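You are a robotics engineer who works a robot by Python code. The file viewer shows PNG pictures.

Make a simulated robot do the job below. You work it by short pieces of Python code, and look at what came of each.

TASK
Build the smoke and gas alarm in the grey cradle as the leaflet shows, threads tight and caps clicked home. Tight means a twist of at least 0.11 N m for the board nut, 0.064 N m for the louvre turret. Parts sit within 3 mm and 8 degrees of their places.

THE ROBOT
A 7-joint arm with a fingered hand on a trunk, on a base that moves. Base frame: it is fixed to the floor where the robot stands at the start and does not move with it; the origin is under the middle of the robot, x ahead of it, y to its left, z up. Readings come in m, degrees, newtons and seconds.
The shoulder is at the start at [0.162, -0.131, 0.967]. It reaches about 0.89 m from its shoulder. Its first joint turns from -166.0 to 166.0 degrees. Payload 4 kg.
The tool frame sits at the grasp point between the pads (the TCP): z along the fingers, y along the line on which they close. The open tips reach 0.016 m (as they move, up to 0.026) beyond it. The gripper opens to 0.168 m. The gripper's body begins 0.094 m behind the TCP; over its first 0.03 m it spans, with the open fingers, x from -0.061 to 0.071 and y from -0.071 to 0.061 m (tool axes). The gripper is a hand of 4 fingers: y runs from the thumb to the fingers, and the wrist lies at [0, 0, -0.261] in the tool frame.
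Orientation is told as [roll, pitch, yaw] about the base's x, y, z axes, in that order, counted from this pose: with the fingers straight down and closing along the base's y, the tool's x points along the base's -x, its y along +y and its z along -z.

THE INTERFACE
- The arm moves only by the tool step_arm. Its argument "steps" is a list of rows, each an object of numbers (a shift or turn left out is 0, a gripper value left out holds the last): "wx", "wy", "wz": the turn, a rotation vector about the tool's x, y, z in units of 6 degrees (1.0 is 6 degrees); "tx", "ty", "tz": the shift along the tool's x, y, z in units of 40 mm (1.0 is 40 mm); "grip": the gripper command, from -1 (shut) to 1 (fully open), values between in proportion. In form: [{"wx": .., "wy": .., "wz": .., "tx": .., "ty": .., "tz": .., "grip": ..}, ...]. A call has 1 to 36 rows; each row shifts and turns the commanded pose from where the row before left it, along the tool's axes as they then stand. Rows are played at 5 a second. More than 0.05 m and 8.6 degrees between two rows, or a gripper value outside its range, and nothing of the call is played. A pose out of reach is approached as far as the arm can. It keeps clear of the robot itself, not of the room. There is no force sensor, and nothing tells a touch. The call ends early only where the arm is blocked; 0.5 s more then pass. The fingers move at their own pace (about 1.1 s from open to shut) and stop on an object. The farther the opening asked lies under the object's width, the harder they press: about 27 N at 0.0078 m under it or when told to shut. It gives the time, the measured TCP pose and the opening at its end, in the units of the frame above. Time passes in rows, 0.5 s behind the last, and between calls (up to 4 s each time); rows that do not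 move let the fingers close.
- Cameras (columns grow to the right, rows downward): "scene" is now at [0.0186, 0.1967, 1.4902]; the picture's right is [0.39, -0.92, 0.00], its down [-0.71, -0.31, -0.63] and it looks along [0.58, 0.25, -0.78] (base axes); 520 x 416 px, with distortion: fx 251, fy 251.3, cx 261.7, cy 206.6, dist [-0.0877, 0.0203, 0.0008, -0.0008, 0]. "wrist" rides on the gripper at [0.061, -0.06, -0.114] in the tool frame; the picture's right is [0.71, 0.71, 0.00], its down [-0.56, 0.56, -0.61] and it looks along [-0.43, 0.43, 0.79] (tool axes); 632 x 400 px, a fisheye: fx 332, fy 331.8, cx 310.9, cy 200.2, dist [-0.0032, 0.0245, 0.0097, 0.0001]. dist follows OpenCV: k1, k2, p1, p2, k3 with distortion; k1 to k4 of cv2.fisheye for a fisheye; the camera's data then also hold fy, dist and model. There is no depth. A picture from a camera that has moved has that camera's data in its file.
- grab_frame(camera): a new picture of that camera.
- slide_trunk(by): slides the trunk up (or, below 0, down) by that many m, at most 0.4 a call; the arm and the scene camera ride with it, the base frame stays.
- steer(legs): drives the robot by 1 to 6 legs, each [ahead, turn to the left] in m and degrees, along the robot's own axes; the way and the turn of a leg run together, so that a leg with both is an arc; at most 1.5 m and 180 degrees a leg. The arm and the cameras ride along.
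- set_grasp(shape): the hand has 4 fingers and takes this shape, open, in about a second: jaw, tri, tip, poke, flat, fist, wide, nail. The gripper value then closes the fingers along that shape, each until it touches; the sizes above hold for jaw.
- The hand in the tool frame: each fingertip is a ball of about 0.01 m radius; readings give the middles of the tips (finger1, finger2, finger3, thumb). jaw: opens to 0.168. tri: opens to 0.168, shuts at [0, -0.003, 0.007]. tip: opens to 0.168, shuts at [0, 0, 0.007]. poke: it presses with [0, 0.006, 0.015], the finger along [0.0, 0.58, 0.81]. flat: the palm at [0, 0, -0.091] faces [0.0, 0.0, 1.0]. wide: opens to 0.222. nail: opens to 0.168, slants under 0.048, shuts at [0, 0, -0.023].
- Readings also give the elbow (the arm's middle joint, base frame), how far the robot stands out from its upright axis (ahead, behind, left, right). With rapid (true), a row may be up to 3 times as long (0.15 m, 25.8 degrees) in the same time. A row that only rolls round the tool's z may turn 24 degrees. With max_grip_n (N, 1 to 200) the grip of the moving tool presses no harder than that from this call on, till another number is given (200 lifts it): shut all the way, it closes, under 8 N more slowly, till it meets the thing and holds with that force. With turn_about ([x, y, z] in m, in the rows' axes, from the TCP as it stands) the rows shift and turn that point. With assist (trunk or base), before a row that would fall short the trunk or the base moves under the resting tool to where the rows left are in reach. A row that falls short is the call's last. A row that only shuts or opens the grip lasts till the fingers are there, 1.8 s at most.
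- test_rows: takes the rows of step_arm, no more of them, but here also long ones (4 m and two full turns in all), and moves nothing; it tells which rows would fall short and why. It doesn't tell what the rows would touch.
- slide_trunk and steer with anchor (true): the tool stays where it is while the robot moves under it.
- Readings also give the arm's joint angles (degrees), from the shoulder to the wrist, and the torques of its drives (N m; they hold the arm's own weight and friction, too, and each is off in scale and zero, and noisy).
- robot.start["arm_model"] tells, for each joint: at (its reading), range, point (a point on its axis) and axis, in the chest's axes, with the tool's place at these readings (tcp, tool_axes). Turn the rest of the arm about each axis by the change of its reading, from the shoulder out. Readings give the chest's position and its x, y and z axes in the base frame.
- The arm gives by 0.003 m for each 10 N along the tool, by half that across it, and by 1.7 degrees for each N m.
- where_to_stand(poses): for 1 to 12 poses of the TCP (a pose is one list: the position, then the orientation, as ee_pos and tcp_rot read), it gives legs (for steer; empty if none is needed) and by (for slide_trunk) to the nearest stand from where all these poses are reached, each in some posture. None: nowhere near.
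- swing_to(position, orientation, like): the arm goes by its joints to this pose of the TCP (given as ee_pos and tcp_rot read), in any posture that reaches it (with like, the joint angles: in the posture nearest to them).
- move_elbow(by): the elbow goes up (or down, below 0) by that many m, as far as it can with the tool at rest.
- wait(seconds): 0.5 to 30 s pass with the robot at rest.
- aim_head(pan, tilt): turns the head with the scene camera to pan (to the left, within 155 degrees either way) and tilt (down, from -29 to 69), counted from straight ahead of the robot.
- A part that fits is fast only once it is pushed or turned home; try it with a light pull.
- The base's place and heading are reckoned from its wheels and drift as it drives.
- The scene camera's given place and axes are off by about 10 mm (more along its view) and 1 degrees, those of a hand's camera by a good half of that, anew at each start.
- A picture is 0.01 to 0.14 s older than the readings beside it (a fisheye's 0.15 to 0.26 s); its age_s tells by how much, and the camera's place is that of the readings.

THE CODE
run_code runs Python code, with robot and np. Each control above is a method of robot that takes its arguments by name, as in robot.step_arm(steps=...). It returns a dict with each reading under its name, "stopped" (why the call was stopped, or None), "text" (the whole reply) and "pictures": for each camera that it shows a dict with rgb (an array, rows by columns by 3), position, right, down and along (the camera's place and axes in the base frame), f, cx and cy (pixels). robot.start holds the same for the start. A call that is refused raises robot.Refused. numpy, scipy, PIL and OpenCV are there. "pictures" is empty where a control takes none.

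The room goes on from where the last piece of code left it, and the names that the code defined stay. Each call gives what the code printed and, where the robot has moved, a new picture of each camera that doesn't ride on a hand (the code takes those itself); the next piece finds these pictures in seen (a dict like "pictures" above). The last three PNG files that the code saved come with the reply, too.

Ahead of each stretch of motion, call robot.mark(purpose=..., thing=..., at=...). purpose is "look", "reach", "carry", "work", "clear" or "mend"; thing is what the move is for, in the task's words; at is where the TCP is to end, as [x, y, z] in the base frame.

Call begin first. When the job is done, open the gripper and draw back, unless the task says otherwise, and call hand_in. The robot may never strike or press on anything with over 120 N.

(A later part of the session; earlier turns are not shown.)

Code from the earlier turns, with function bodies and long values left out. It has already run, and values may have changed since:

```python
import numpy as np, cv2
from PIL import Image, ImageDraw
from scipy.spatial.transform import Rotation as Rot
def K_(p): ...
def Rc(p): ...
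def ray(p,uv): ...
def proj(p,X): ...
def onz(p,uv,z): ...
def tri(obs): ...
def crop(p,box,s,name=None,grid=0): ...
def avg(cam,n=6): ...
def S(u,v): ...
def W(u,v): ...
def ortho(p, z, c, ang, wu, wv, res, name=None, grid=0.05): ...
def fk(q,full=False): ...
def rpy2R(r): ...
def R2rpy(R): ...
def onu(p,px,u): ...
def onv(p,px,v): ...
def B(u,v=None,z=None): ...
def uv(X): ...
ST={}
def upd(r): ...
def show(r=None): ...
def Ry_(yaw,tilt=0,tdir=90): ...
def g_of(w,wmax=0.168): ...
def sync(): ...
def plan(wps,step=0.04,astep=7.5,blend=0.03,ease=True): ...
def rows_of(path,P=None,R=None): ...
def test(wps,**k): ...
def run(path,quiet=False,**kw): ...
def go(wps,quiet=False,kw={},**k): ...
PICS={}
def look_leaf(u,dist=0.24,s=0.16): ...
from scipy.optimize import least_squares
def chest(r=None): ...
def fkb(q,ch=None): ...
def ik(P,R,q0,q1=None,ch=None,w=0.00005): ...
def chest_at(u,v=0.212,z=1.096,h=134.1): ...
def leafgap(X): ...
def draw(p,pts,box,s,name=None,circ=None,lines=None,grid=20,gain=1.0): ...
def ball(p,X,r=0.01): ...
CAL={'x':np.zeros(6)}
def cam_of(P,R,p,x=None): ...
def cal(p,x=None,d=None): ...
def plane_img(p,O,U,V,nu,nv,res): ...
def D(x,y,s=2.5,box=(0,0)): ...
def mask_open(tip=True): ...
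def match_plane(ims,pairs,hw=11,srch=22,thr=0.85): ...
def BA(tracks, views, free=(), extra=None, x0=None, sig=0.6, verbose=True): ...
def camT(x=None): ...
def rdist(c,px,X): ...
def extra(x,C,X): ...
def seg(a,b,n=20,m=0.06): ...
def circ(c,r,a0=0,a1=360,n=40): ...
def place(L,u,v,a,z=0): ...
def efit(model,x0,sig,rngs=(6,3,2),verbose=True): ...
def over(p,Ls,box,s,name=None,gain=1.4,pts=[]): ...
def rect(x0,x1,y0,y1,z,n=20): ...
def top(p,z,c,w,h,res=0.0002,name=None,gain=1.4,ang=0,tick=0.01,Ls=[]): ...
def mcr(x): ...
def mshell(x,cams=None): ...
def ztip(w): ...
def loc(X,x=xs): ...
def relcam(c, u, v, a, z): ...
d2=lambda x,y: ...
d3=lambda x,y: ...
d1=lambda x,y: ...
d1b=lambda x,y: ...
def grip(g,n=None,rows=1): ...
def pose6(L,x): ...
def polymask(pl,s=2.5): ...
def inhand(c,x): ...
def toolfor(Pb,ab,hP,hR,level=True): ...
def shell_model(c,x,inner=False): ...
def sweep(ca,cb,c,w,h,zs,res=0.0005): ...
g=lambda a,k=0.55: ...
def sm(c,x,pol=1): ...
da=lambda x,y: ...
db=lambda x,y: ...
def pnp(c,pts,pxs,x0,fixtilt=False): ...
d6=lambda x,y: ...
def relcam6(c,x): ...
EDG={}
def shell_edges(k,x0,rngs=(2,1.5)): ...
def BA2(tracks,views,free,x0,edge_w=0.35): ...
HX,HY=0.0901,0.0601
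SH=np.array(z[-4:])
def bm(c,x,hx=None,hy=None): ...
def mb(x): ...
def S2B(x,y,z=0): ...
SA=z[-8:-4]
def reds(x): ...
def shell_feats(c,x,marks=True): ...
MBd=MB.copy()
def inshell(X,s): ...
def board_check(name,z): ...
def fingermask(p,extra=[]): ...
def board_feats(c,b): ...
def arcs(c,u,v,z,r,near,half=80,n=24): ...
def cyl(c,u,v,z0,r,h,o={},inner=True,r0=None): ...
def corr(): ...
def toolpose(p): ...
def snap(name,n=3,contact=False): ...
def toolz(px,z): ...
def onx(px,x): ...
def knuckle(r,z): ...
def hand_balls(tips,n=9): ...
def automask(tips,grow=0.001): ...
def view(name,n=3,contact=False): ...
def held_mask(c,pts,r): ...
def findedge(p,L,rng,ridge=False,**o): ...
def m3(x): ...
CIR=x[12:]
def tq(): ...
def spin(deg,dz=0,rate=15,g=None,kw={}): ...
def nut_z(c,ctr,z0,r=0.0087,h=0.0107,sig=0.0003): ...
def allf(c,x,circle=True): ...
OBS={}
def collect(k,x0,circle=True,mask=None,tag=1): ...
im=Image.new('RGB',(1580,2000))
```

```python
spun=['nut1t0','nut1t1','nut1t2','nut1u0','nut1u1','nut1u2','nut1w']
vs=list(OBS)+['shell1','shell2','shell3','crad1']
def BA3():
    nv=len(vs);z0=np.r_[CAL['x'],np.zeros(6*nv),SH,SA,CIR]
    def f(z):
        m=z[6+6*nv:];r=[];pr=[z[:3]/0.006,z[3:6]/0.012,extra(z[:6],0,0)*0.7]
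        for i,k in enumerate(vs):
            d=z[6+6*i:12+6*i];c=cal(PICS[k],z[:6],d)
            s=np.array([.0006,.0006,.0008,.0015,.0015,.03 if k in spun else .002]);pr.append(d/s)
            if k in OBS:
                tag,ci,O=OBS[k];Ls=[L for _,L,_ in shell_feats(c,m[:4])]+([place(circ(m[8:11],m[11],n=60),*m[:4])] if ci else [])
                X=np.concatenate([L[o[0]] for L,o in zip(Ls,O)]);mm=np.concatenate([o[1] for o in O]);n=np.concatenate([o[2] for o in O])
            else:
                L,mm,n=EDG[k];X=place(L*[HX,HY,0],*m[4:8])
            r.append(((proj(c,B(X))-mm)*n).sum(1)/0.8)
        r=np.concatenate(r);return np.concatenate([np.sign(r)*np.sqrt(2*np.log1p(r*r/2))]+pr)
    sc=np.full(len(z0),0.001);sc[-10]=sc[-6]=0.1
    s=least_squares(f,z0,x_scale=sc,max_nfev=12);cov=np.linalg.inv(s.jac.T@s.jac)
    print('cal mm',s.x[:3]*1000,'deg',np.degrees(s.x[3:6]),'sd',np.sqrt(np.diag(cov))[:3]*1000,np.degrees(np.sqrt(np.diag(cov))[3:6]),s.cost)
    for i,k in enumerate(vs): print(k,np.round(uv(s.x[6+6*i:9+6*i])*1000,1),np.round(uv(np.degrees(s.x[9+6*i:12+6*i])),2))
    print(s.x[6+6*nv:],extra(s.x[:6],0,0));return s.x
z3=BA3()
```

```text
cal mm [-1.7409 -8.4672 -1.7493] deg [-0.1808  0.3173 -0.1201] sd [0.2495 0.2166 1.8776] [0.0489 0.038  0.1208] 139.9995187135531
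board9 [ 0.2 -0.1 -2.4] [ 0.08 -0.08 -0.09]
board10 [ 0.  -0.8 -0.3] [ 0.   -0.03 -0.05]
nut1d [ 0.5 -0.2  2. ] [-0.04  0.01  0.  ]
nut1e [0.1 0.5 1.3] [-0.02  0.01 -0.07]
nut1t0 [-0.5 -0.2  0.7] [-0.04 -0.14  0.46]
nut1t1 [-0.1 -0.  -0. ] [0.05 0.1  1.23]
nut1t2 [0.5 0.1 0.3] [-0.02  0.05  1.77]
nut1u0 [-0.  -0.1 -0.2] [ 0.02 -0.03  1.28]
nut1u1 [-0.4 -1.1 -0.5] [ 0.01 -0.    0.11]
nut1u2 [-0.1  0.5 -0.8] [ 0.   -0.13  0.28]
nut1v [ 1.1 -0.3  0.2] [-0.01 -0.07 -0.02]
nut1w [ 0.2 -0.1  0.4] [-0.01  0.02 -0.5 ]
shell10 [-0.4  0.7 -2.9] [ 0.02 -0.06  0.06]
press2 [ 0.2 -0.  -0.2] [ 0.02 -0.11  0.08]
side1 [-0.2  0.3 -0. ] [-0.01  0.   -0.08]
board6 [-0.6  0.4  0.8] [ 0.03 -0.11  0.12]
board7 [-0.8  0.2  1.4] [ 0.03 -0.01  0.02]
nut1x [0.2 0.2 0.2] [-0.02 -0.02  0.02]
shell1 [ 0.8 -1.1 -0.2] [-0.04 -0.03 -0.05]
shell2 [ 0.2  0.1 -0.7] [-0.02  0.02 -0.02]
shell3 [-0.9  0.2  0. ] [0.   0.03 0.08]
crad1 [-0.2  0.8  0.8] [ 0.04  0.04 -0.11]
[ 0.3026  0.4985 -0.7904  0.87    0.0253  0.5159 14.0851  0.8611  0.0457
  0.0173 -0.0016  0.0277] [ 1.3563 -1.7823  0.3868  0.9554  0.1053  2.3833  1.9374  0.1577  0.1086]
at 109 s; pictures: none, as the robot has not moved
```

```python
CAL['x']=z3[:6]+[0,0,-0.0016,0,0,0]; SH=z3[-12:-8]+[0,0,0,0.0016]; SA=z3[-8:-4]+[0,0,0,0.0016]; CIR=z3[-4:]
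for k in PICS: PICS[k].pop('d',None)
for i,k in enumerate(vs): PICS[k]['d']=z3[6+6*i:12+6*i]
def run(path,quiet=False,settle=1,**kw):
    path=list(path)+[path[-1]]*settle
    for i in range(0,len(path),36):
        seg_=path[i:i+36]
        r=upd(robot.step_arm(steps=rows_of(seg_),**kw))
        ST['cP'],ST['cR'],ST['g']=seg_[-1]
        if r['stopped'] or 'short' in r['text'] or 'block' in r['text']:
            print('!!',r['stopped'],r['text'].split('head pan')[-1]); ST['halt']=True; break
    e=ST['P']-ST['cP'];a=np.degrees(Rot.from_matrix(ST['R']@ST['cR'].T).as_rotvec())
    if not quiet: show()
    print('  err uvz mm',np.round(uv(e)*1000,1),'deg',np.round(uv(a),2))
    return r
def locate(c,circle=True,sz=0.001,s0=None):
    return efit(lambda x:allf(c,x,circle),SH if s0 is None else s0,[.002,.002,.2,sz],rngs=(4,2,1.5))
c=cal('nut1x'); s=locate(c); x=nut_z(c,place([-0.0032,0.0397,0],*s),s[3]+0.010); print('nut top over rim',x[2]-s[3], 'tool in shell',inshell(uv(c['tP']),s))
P=ST['cP']+B(-0.0004,0.0004,0);P[2]=0;R=ST['cR']
run([(P+[0,0,0.8925],R,g_of(0.028)),(P+[0,0,0.890],R,g_of(0.018)),(P+[0,0,0.887],R,-1),(P+[0,0,0.885],R,-1),(P+[0,0,0.8845],R,-1)],max_grip_n=20)
print(ST['r']['fingertips'])
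ks=[]
for i in range(4):
    r=spin(45); c=view('nut1y%d'%i,2,True); ks.append('nut1y%d'%i)
    if abs(r['joint torques'][6])>0.15: break
im=Image.new('RGB',(1560,550))
for j,k in enumerate(ks): im.paste(crop(g(PICS[k]['rgb']*2,.7),(295,135,350,212),7),(390*j,0))
im.save('a.png')
```

```text
fit [ 0.3026  0.4985 -0.7947  0.8716] n 107 med 0.09 inl 1.0
fit [0.3002 0.5388 0.8833] n 49 med 0.15 inl 0.96
nut top over rim 0.01168043260858409 tool in shell [-0.0025  0.0395  0.0239]
t 110.5 uvz [0.2999 0.5407 0.8917] rot [-0.3, -0.9, 62.3] w 0.0135 jaw stop None
  q [46.4, 82.1, 6.7, 134.6, -0.9, 38.0, -146.3] tq [1.95, 2.0, -3.71, -0.27, 2.16, 0.67, 0.02] chestz 1.0969 base [0.299  0.2005] 134.1
  err uvz mm [-0.   3.2  7.2] deg [ 0.95 -0.02  0.3 ]
[[0.0186, -0.0001, 0.0085], [0.0005, 0.0173, 0.0068], [-0.014, 0.0, 0.0086], [0.0002, -0.0169, 0.0056]]
q7 -101.0 z 0.8886 err [2.5 3.7 4.1] lag -0.0 tq [0.39, 0.83, -5.81, -0.69, 1.08, 0.97, 0.01] w 0.0146 
q7 -56.4 z 0.8883 err [1.6 2.3 3.8] lag 0.1 tq [-0.39, -0.35, -5.67, -0.79, -0.12, 1.29, -0.02] w 0.0146 
q7 -11.5 z 0.8881 err [2.2 0.1 3.6] lag 0.0 tq [-1.18, -0.87, -6.37, -1.24, -1.04, 0.88, -0.04] w 0.0146 
q7 34.0 z 0.8884 err [ 0.8 -2.1  3.9] lag -0.3 tq [-0.81, -1.34, -7.34, -3.56, -1.53, -0.8, -0.01] w 0.0146
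at 115 s; pictures: scene, a.png
```

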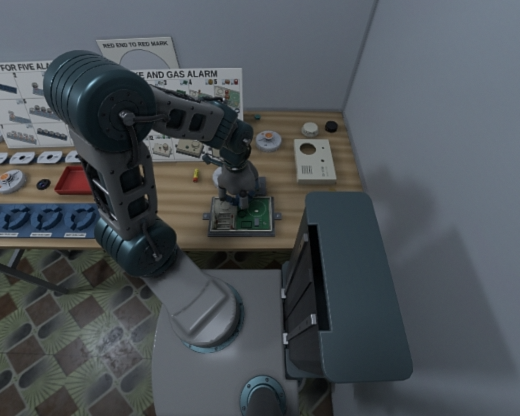

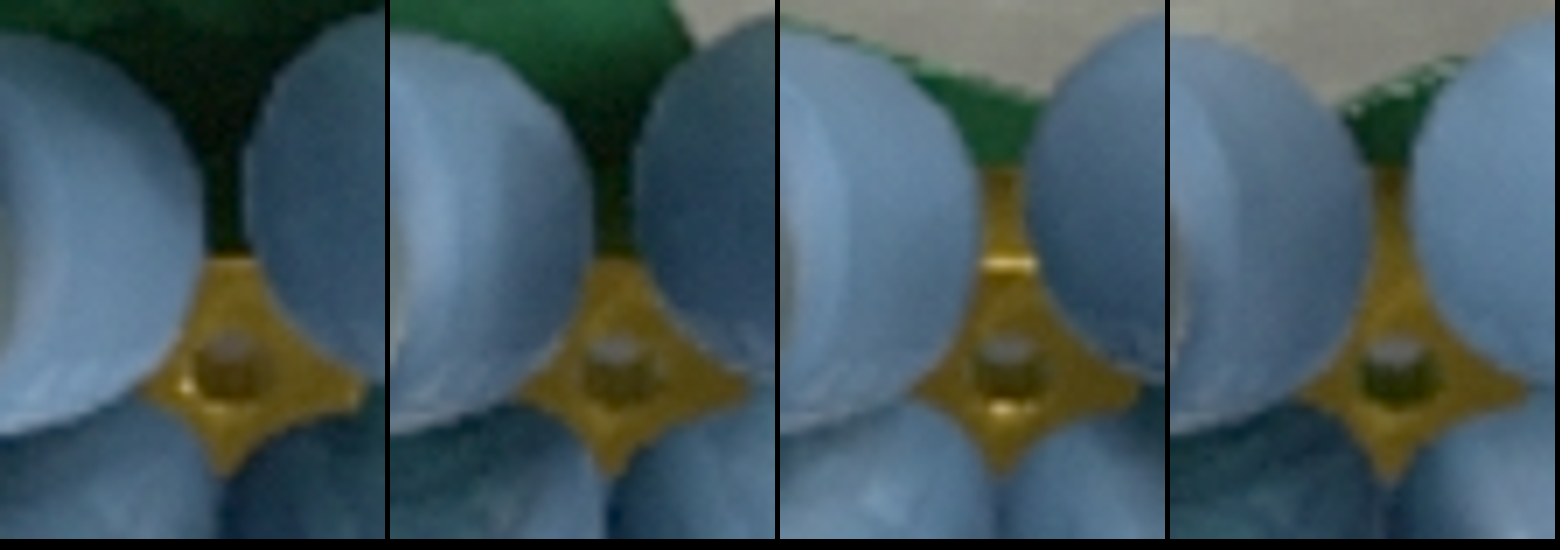

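```python
def spin_about(deg,nt,N,z=None,rate=8.2,settle=1,**kw):
    """turn clockwise about the vertical line through N (base xy); nt: that line in tool xy"""
    n=int(np.ceil(abs(deg)/rate));P0_=ST['cP'].copy();R=ST['cR'].copy();z=P0_[2] if z is None else z
    nt=np.array([nt[0],nt[1],0]);N0=P0_+R@nt;N=np.array([N[0],N[1],z]);path=[]
    for i in range(1,n+1):
        Ri=R@Rot.from_euler('z',deg*i/n,degrees=True).as_matrix();a=min(1,i/3)
        Ni=N0*(1-a)+N*a;Ni[2]=P0_[2]+(z-P0_[2])*i/n;path.append((Ni-Ri@nt,Ri,ST['g']))
    run(path,quiet=True,settle=settle,**kw);r=ST['r'];print('  q7',r['joint angles'][6],'z',r['ee_pos'][2],'tq',r['joint torques'],'w',r['grip_width']);return r
NB=B(S2B(-0.0028,0.040))+corr()
nt=toolz((328,188),0.0062); print(nt)
ks=[]
for i in range(2):
    spin_about(65,nt,NB,z=0.8855); c=view('nut1z%d'%i,3,True); ks.append('nut1z%d'%i)
im=Image.new('RGB',(1560,1100))
for j,k in enumerate(['nut1y3']+ks): im.paste(crop(g(PICS[k]['rgb']*2,.7),(305,145,345,212),13),(520*j,0))
im.save('a.png')
```

```text
[0.0026 0.0006 0.0062]
  err uvz mm [ 1.5 -0.7  2.9] deg [-0.22 -0.06  0.  ]
  q7 99.0 z 0.8884 tq [-0.22, -0.64, -8.53, -3.79, -0.57, -0.51, -0.01] w 0.0145
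  err uvz mm [-0.3 -0.3  2.7] deg [-0.18  0.08 -0.1 ]
  q7 164.2 z 0.8882 tq [1.12, 0.06, -8.37, -4.14, 0.16, -0.9, 0.05] w 0.0143
at 120 s; pictures: scene, a.png
```

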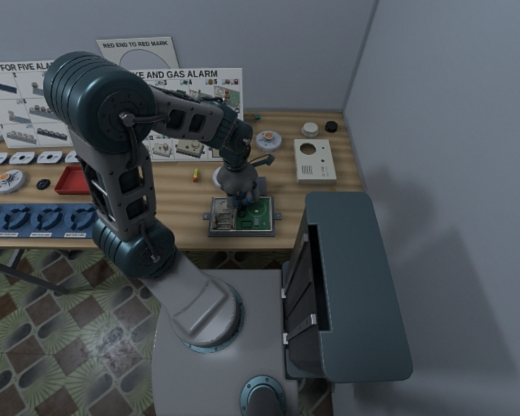

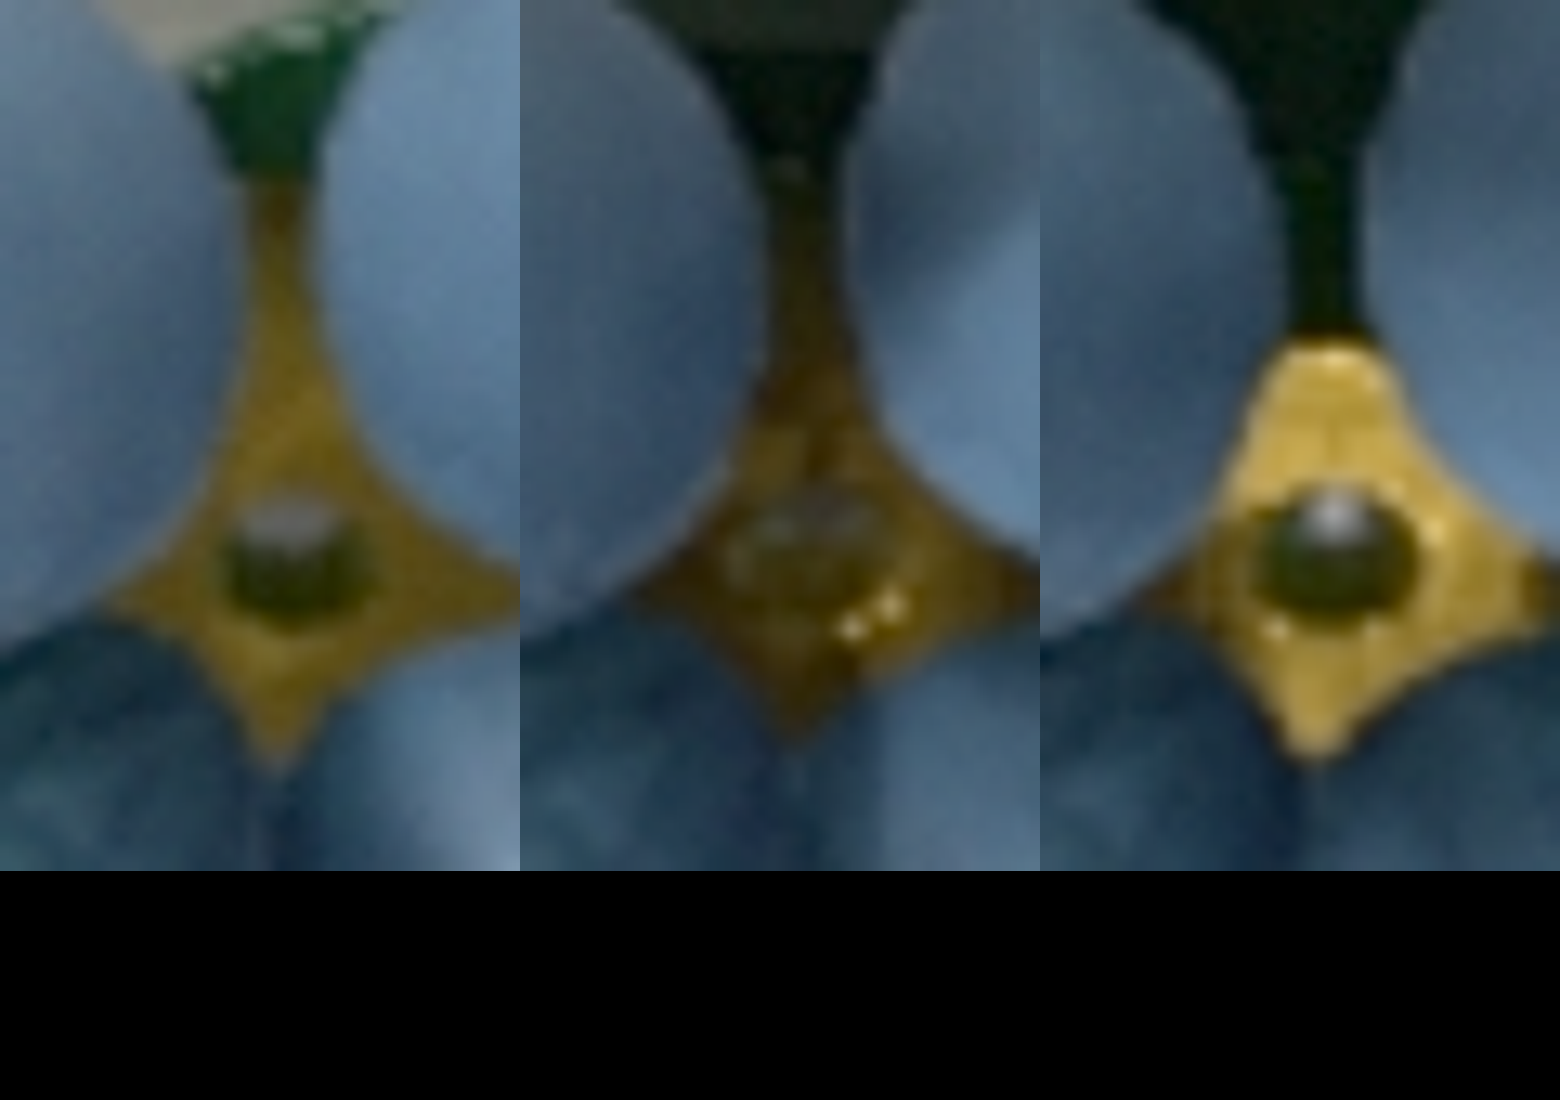

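```python
R=ST['cR'];P=NB.copy();P[2]=0
run([(ST['cP']+[0,0,0.003],R,g_of(0.022)),(P+[0,0,0.8925],R,g_of(0.030)),(P+[0,0,0.8945],R,g_of(0.032))],quiet=True,settle=2)
c=view('nut1A',6)
for k in ('nut1v','nut1x','nut1A'):
    c=cal(k); s=locate(c); x=nut_z(c,place([-0.0028,0.0400,0],*s),s[3]+0.011,sig=0.0001); print(k,'nut top over rim',x[2]-s[3])
im=Image.new('RGB',(1560,900))
for j,k in enumerate(('nut1v','nut1A')): im.paste(crop(g(PICS[k]['rgb']*1.6,.7),(292,140,352,210),13),(780*j,0))
im.save('a.png')
```

```text
err uvz mm [0.5 0.9 0.6] deg [-0.04 -0.09 -0.1 ]
fit [ 0.3026  0.4985 -0.7385  0.8716] n 131 med 0.14 inl 0.94
fit [0.3003 0.5386 0.8833] n 21 med 0.15 inl 0.95
nut1v nut top over rim 0.011752114522160961
fit [ 0.3026  0.4985 -0.7947  0.8716] n 107 med 0.09 inl 1.0
fit [0.3004 0.5386 0.8836] n 49 med 0.13 inl 0.96
nut1x nut top over rim 0.012038365519900784
fit [ 0.3025  0.4991 -0.7235  0.8722] n 138 med 0.17 inl 0.91
fit [0.3002 0.5391 0.8833] n 44 med 0.22 inl 1.0
nut1A nut top over rim 0.011102175667519032
at 121 s; pictures: scene, a.png
```

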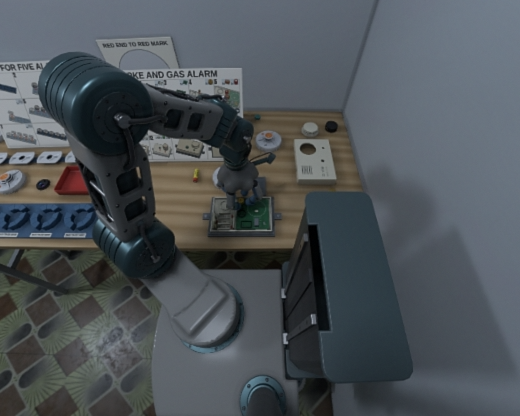

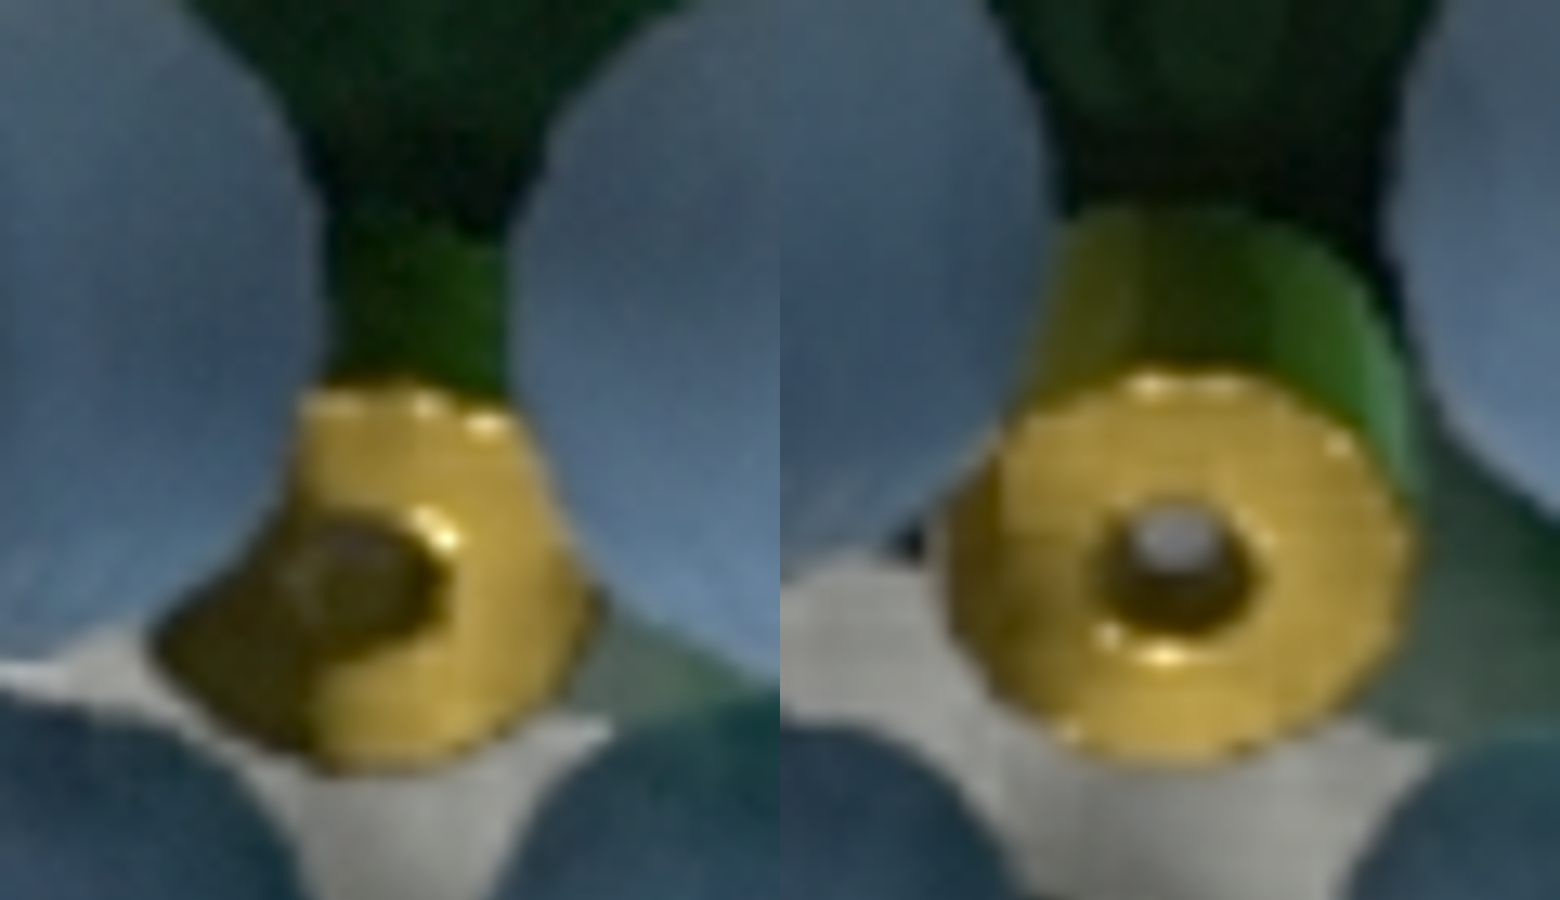

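```python
c=view('nut1B',5)
crop(g(c['rgb'],0.8) if True else c['rgb'],(0,0,632,400),2,'a.png',grid=50)
crop(c['rgb']*1.3,(260,130,390,260),7,'b.png',grid=10)
```

```text
at 121 s; pictures: a.png, b.png
```

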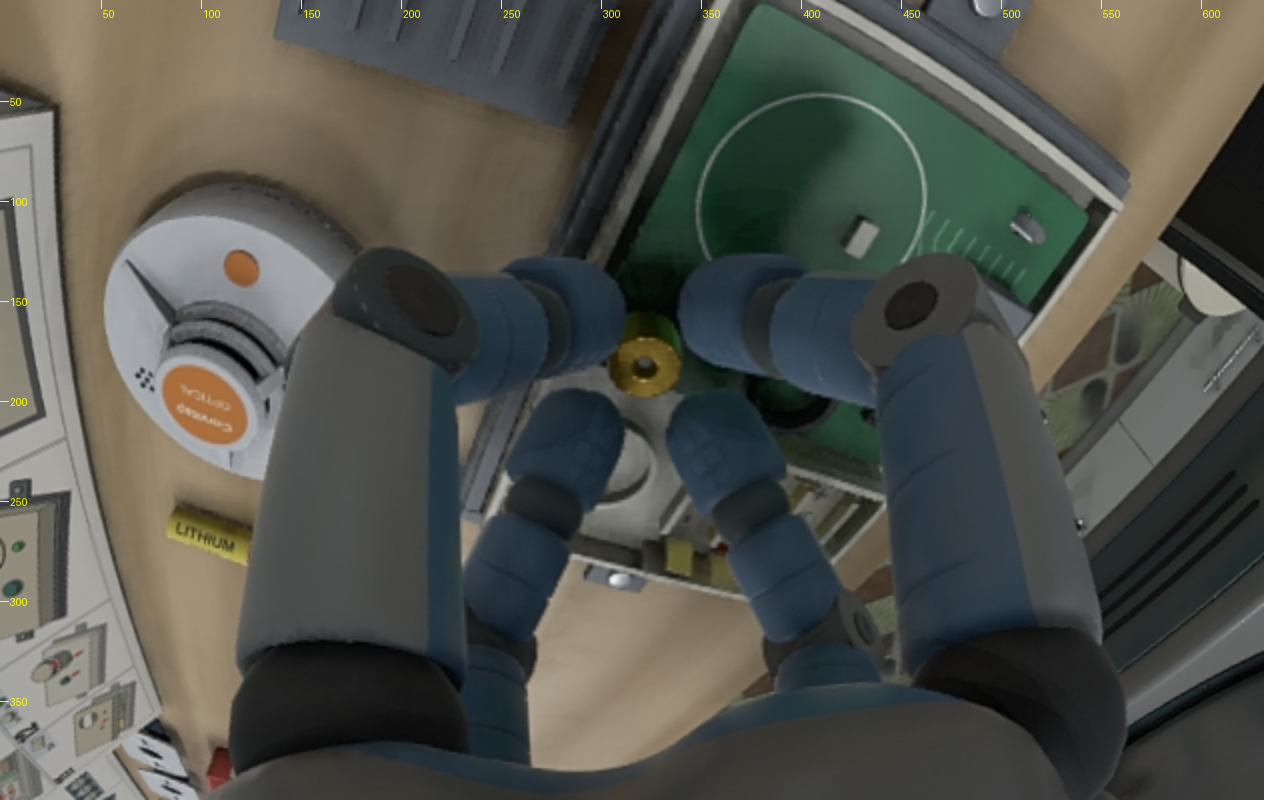

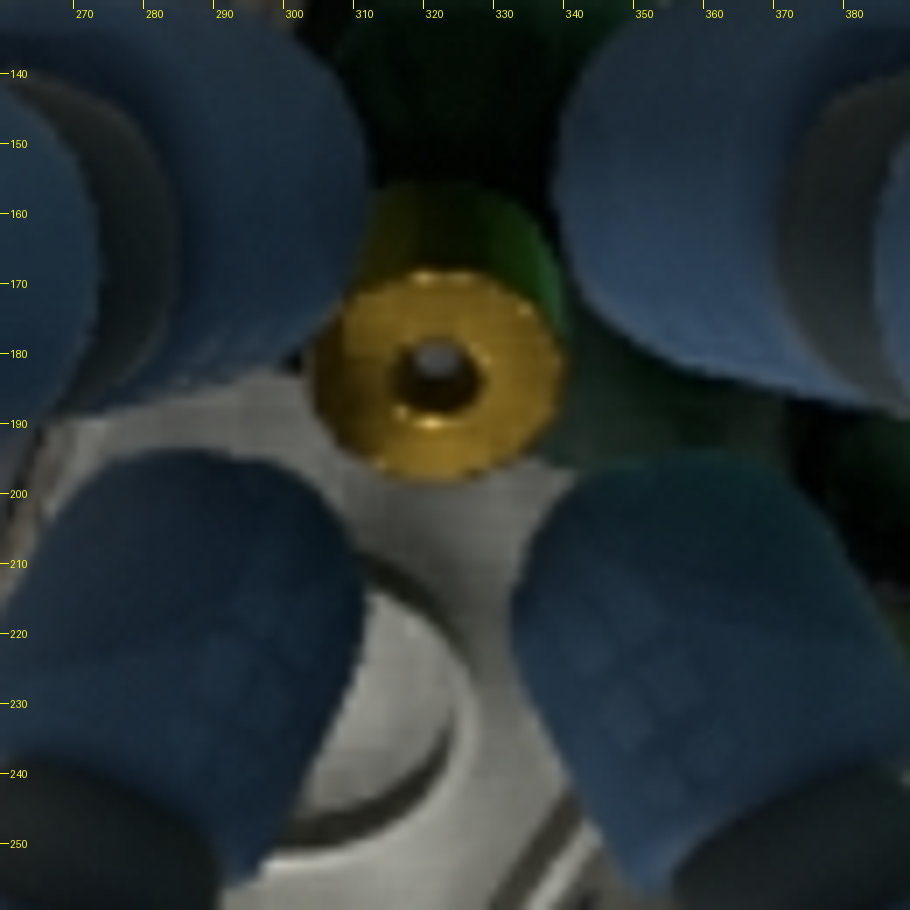

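```python
names=['nut1f','nut1t0','nut1t1','nut1t2','nut1u0','nut1u1','nut1u2','nut1v','nut1w','nut1x','nut1y0','nut1y1','nut1y2','nut1y3','nut1z0','nut1z1','nut1A','nut1B']
W_=Image.new('RGB',(6*240,3*260))
for i,n in enumerate(names):
    p=PICS[n];im=crop(g(p['rgb'],0.6),(292,150,352,215),4);d=ImageDraw.Draw(im);d.text((3,3),n+' q7=%.0f z=%.4f'%(p['r']['joint angles'][6],p['P'][2]),fill=(255,255,255));W_.paste(im,((i%6)*240,(i//6)*260))
    print(n,p['r']['time_s'],p['r']['joint angles'][6],np.round(uv(p['P']),4),np.round(np.array(p['tips'])*1000,1).tolist(),p['r']['joint torques'][6])
W_.save('a.png')
```

```text
nut1f 96.2 -146.1 [0.3002 0.537  0.8897] [[15.5, 0.1, 3.2], [0.0, 14.3, 4.0], [-15.4, 0.8, 3.8], [0.3, -16.2, 3.4]] -0.05
nut1t0 97.7 -86.0 [0.3    0.5382 0.888 ] [[15.2, 0.2, 3.8], [0.3, 15.8, 3.7], [-15.4, 0.0, 3.6], [0.3, -16.2, 3.4]] 0.05
nut1t1 99.0 -26.2 [0.3012 0.5392 0.8889] [[15.2, 0.2, 3.8], [0.3, 15.8, 3.7], [-15.4, 0.0, 3.6], [0.3, -16.2, 3.4]] 0.01
nut1t2 100.4 33.6 [0.3004 0.5382 0.8896] [[15.2, 0.2, 3.8], [0.0, 13.7, 2.2], [-15.4, 0.0, 3.6], [0.3, -16.2, 3.4]] -0.03
nut1u0 101.5 78.6 [0.3004 0.5375 0.8892] [[15.2, 0.2, 3.8], [0.0, 13.7, 2.2], [-15.4, 0.0, 3.6], [0.2, -17.1, 3.9]] -0.03
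nut1u1 102.7 123.8 [0.3011 0.5371 0.8884] [[15.2, 0.2, 3.8], [0.0, 13.7, 2.2], [-15.4, 0.0, 3.6], [0.2, -17.1, 3.9]] -0.04
nut1u2 103.9 165.6 [0.2994 0.5367 0.888 ] [[14.6, -0.4, 2.9], [0.0, 13.7, 2.2], [-15.4, 0.0, 3.6], [0.2, -17.1, 3.9]] 0.0
nut1v 105.1 165.7 [0.3002 0.538  0.8943] [[21.5, 0.0, 5.6], [-0.1, 21.2, 3.9], [-20.8, 0.3, 4.8], [0.0, -21.2, 3.8]] -0.01
nut1w 108.3 -146.2 [0.3014 0.5379 0.895 ] [[25.4, 0.3, 7.4], [-0.5, 25.1, 5.7], [-25.3, 0.1, 5.4], [0.0, -25.2, 6.7]] -0.02
nut1x 108.8 -146.2 [0.3007 0.5375 0.8944] [[25.4, 0.3, 7.4], [-0.5, 25.1, 5.7], [-25.3, 0.1, 5.4], [0.0, -25.2, 6.7]] 0.0
nut1y0 111.6 -101.0 [0.3024 0.5412 0.8886] [[16.4, 0.0, 6.1], [0.5, 14.0, 5.5], [-11.7, -0.2, 7.2], [0.2, -14.8, 5.2]] 0.01
nut1y1 112.8 -56.4 [0.3015 0.5398 0.8883] [[17.2, 0.4, 5.9], [0.5, 14.0, 5.5], [-11.7, -0.2, 7.2], [0.2, -14.8, 5.2]] -0.02
nut1y2 113.9 -11.5 [0.3021 0.5376 0.8881] [[17.2, 0.4, 5.9], [0.5, 14.0, 5.5], [-11.7, -0.2, 7.2], [0.2, -14.8, 5.2]] -0.04
nut1y3 115.1 34.0 [0.3007 0.5354 0.8884] [[17.2, 0.4, 5.9], [0.5, 14.0, 5.5], [-11.7, -0.2, 7.2], [0.2, -14.8, 5.2]] -0.01
nut1z0 117.4 99.0 [0.2997 0.5358 0.8884] [[17.5, 0.1, 6.6], [0.5, 14.0, 5.5], [-11.7, -0.2, 7.2], [0.2, -14.8, 5.2]] -0.01
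nut1z1 119.8 164.2 [0.298  0.5392 0.8882] [[17.5, 0.1, 6.6], [0.5, 14.0, 5.5], [-11.7, -0.2, 7.2], [0.2, -14.8, 5.2]] 0.05
nut1A 120.9 163.8 [0.301  0.5387 0.8951] [[25.2, 0.5, 6.7], [-0.1, 24.4, 6.3], [-26.6, 0.3, 7.2], [-0.6, -24.0, 5.8]] 0.04
nut1B 120.9 163.8 [0.301  0.5387 0.8951] [[25.2, 0.5, 6.7], [-0.1, 24.4, 6.3], [-26.6, 0.3, 7.2], [-0.6, -24.0, 5.8]] 0.04
at 121 s; pictures: a.png
```

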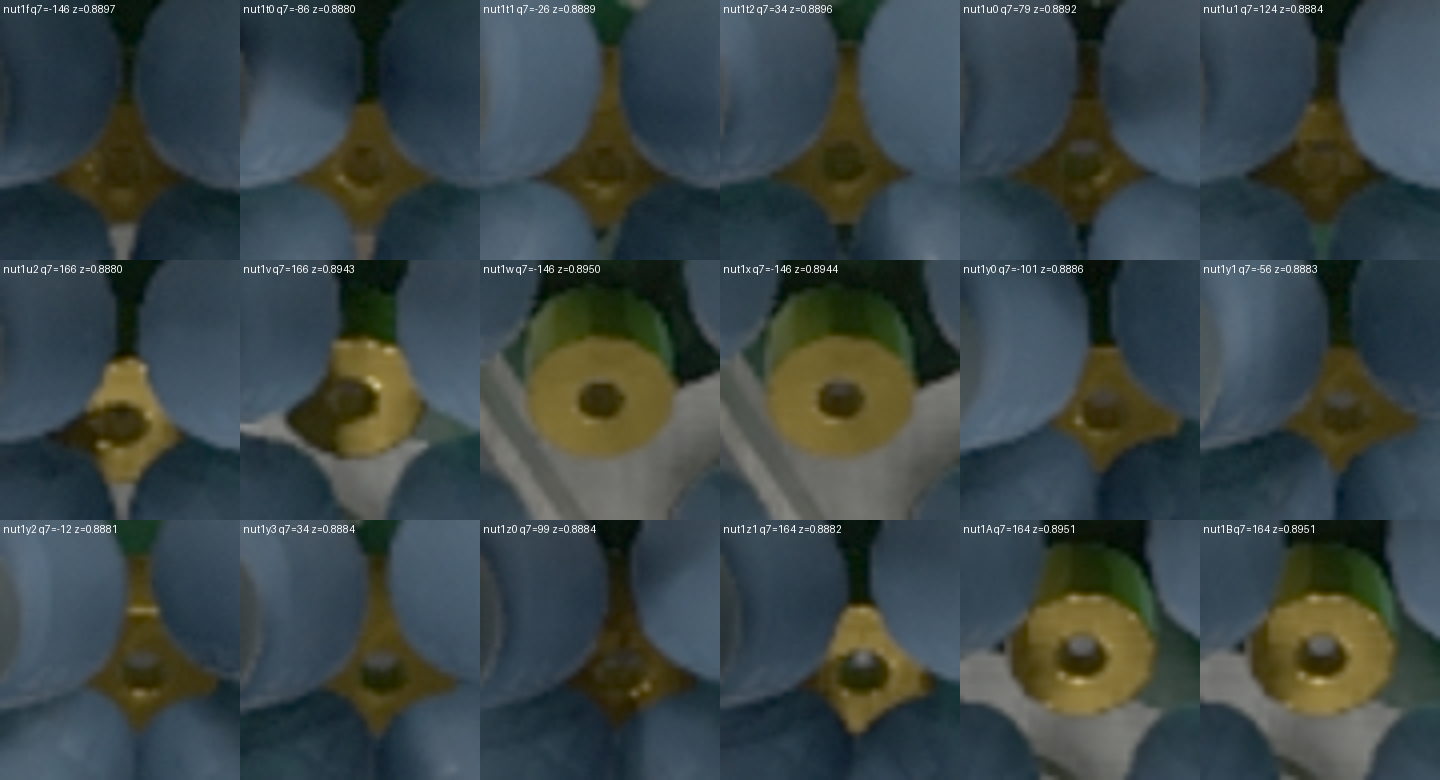

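```python
W_=Image.new('RGB',(1500,1000))
N_=S2B(-0.003,0.040)
for i,n in enumerate(['nut1v','nut1x','nut1B']):
    c=cal(n); c['mask']=automask(PICS[n]['tips'])
    x=nut_z(c,N_,0.883,sig=0.002)
    a=np.degrees(np.arctan2(*(uv(c['position'])-[x[0],x[1],0])[[1,0]]))
    el=np.degrees(np.arctan2(np.hypot(*(uv(c['position'])-x)[:2]),uv(c['position'])[2]-x[2]))
    print(n,x,a,el)
    q=dict(c);q['rgb']=g(c['rgb'],0.7)
    W_.paste(top(q,x[2],x[:2],0.03,0.03,0.00006,gain=1.1,ang=a+90,tick=0.002),(i*500,0))
    W_.paste(top(q,x[2],x[:2],0.01,0.01,0.00002,gain=1.5,ang=a+90,tick=0.001),(i*500,500))
W_.save('a.png')
```

```text
fit [0.2993 0.5381 0.8818] n 23 med 0.16 inl 1.0
nut1v [0.2993 0.5381 0.8818] 23.162895364187168 35.13454432995822
fit [0.3002 0.5388 0.8833] n 49 med 0.14 inl 0.96
nut1x [0.3002 0.5388 0.8833] -24.105878290891052 35.11947731501983
fit [0.2995 0.5387 0.8822] n 45 med 0.19 inl 1.0
nut1B [0.2995 0.5387 0.8822] 25.98899124938221 34.97972137282492
at 121 s; pictures: a.png
```

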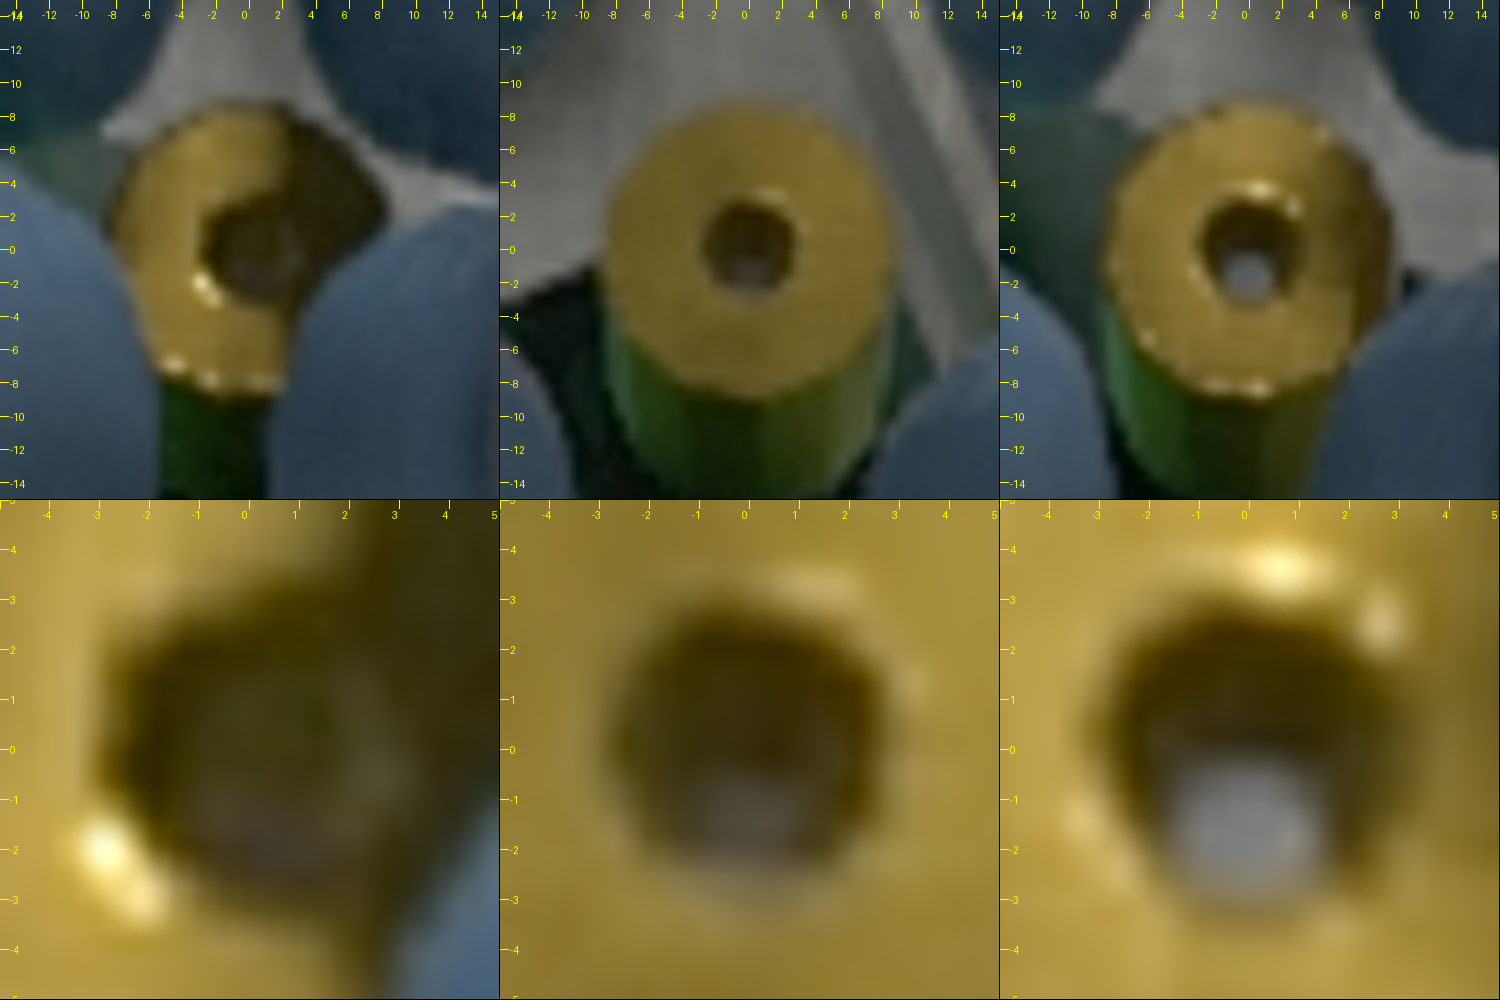

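```python
crop(g(PICS['leaf1']['rgb'],0.9),(0,0,632,400),2.5,'a.png',grid=50)
crop(g(PICS['leaf2']['rgb'],0.9),(0,0,632,400),2.5,'b.png',grid=50)
```

```text
at 121 s; pictures: a.png, b.png
```

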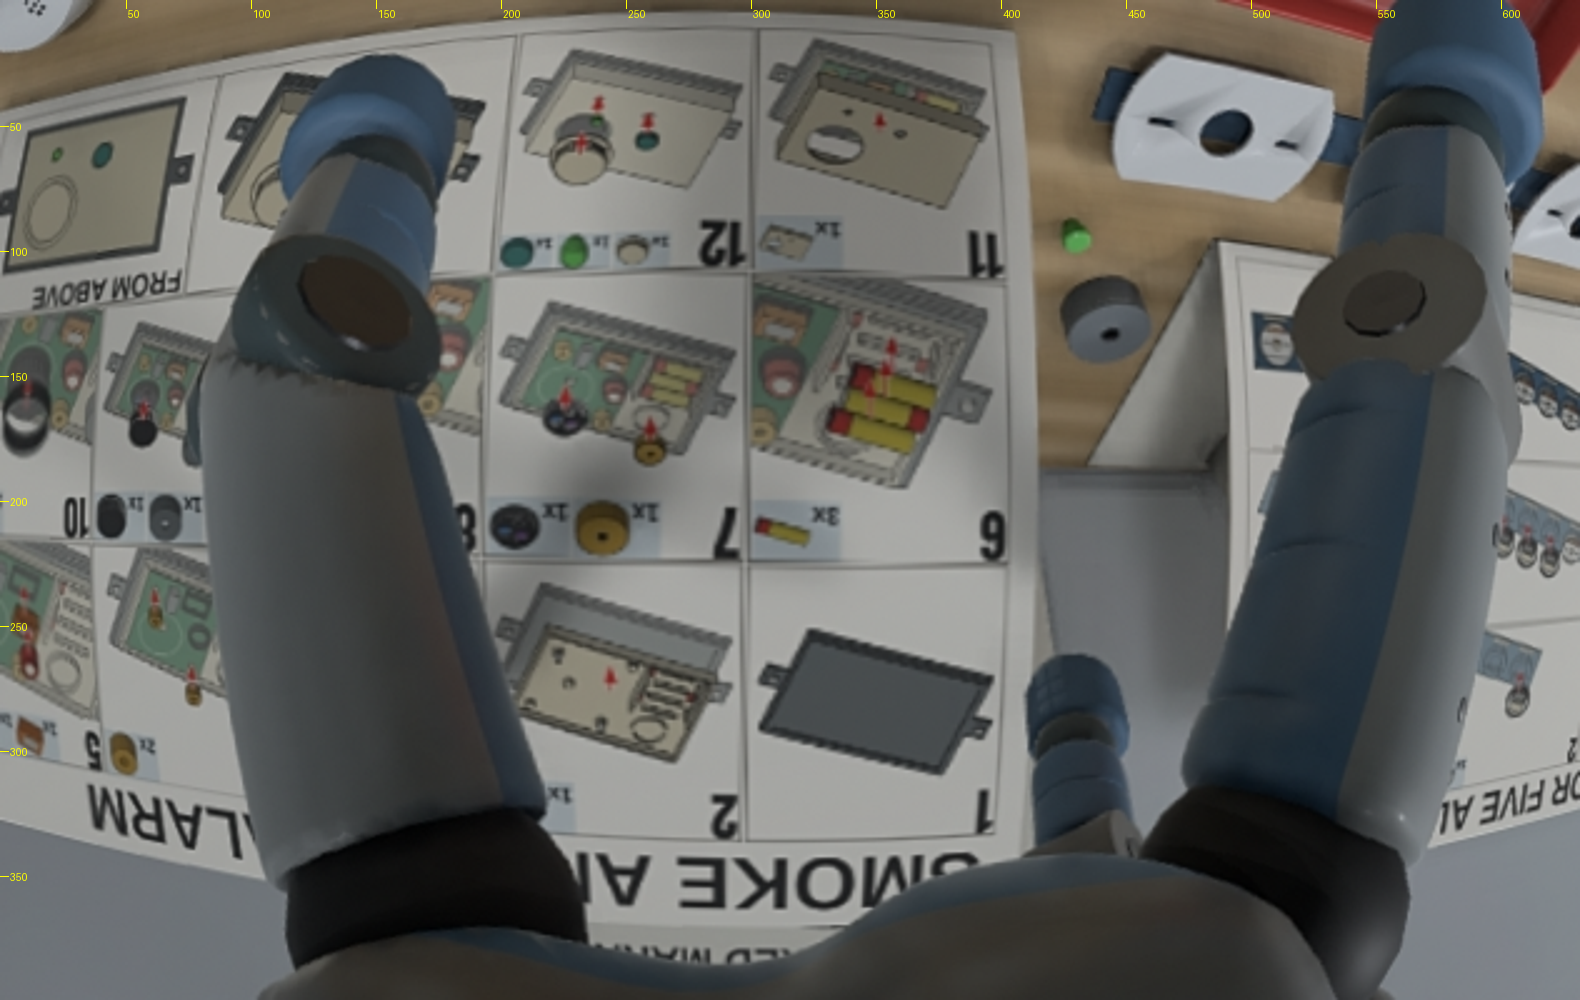

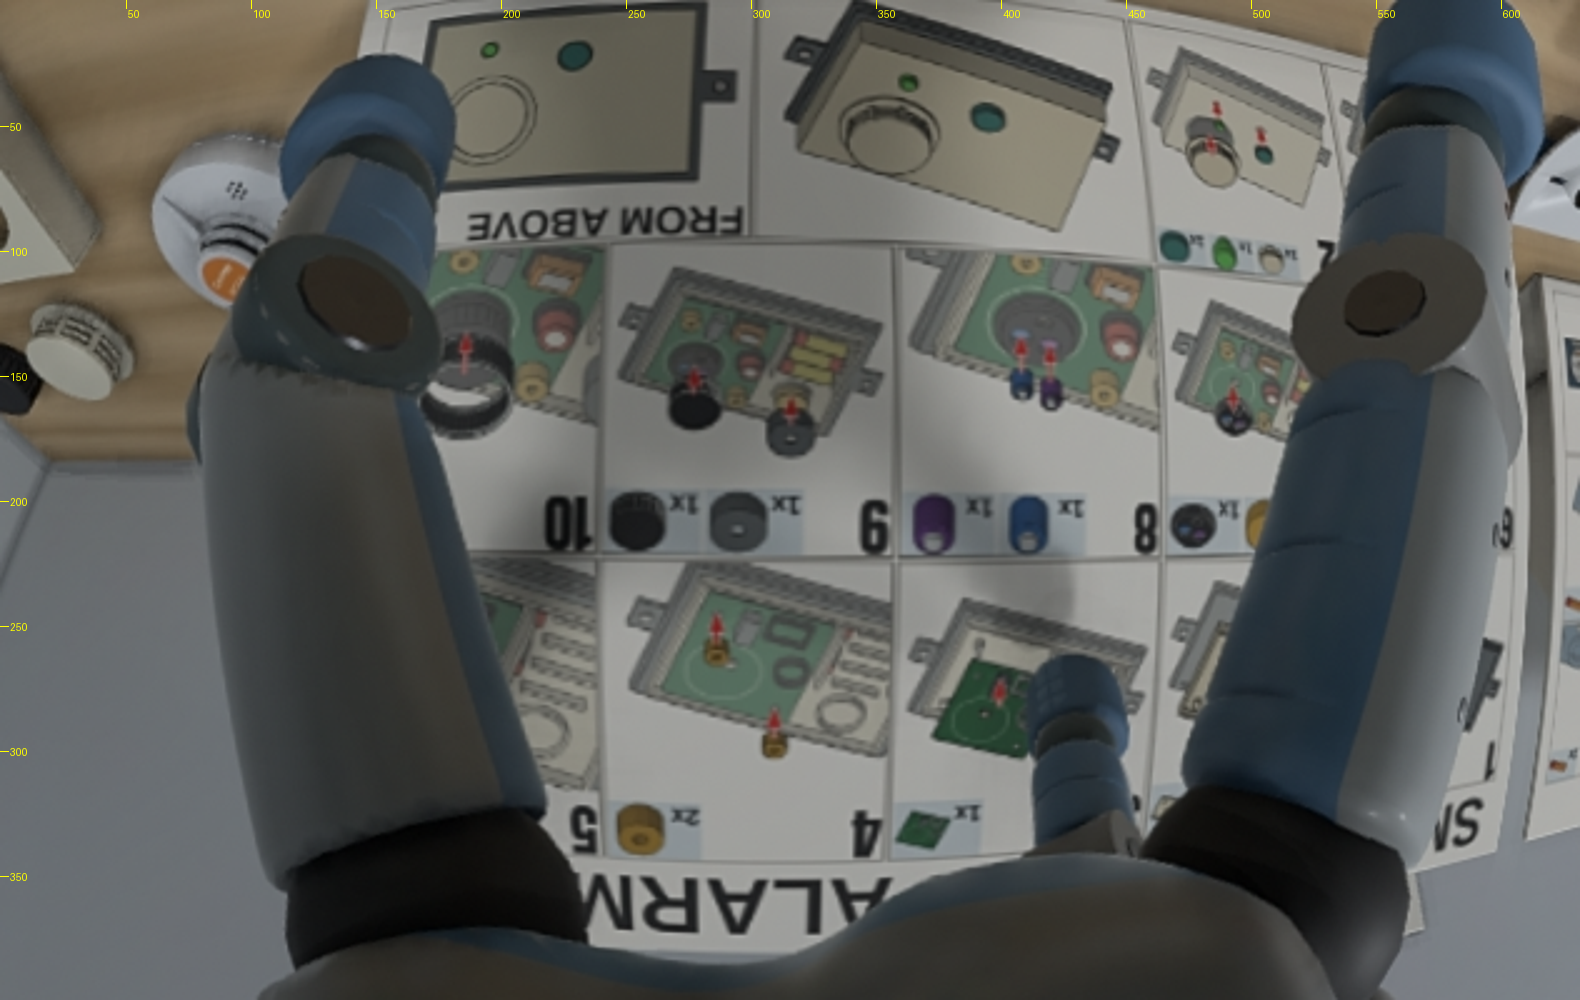

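```python
crop(g(PICS['leaf2']['rgb'],0.9),(390,95,470,175),11,'a.png',grid=10)
crop(g(PICS['leaf2']['rgb'],0.9),(240,220,360,345),8,'b.png',grid=10)
```

```text
at 121 s; pictures: a.png, b.png
```

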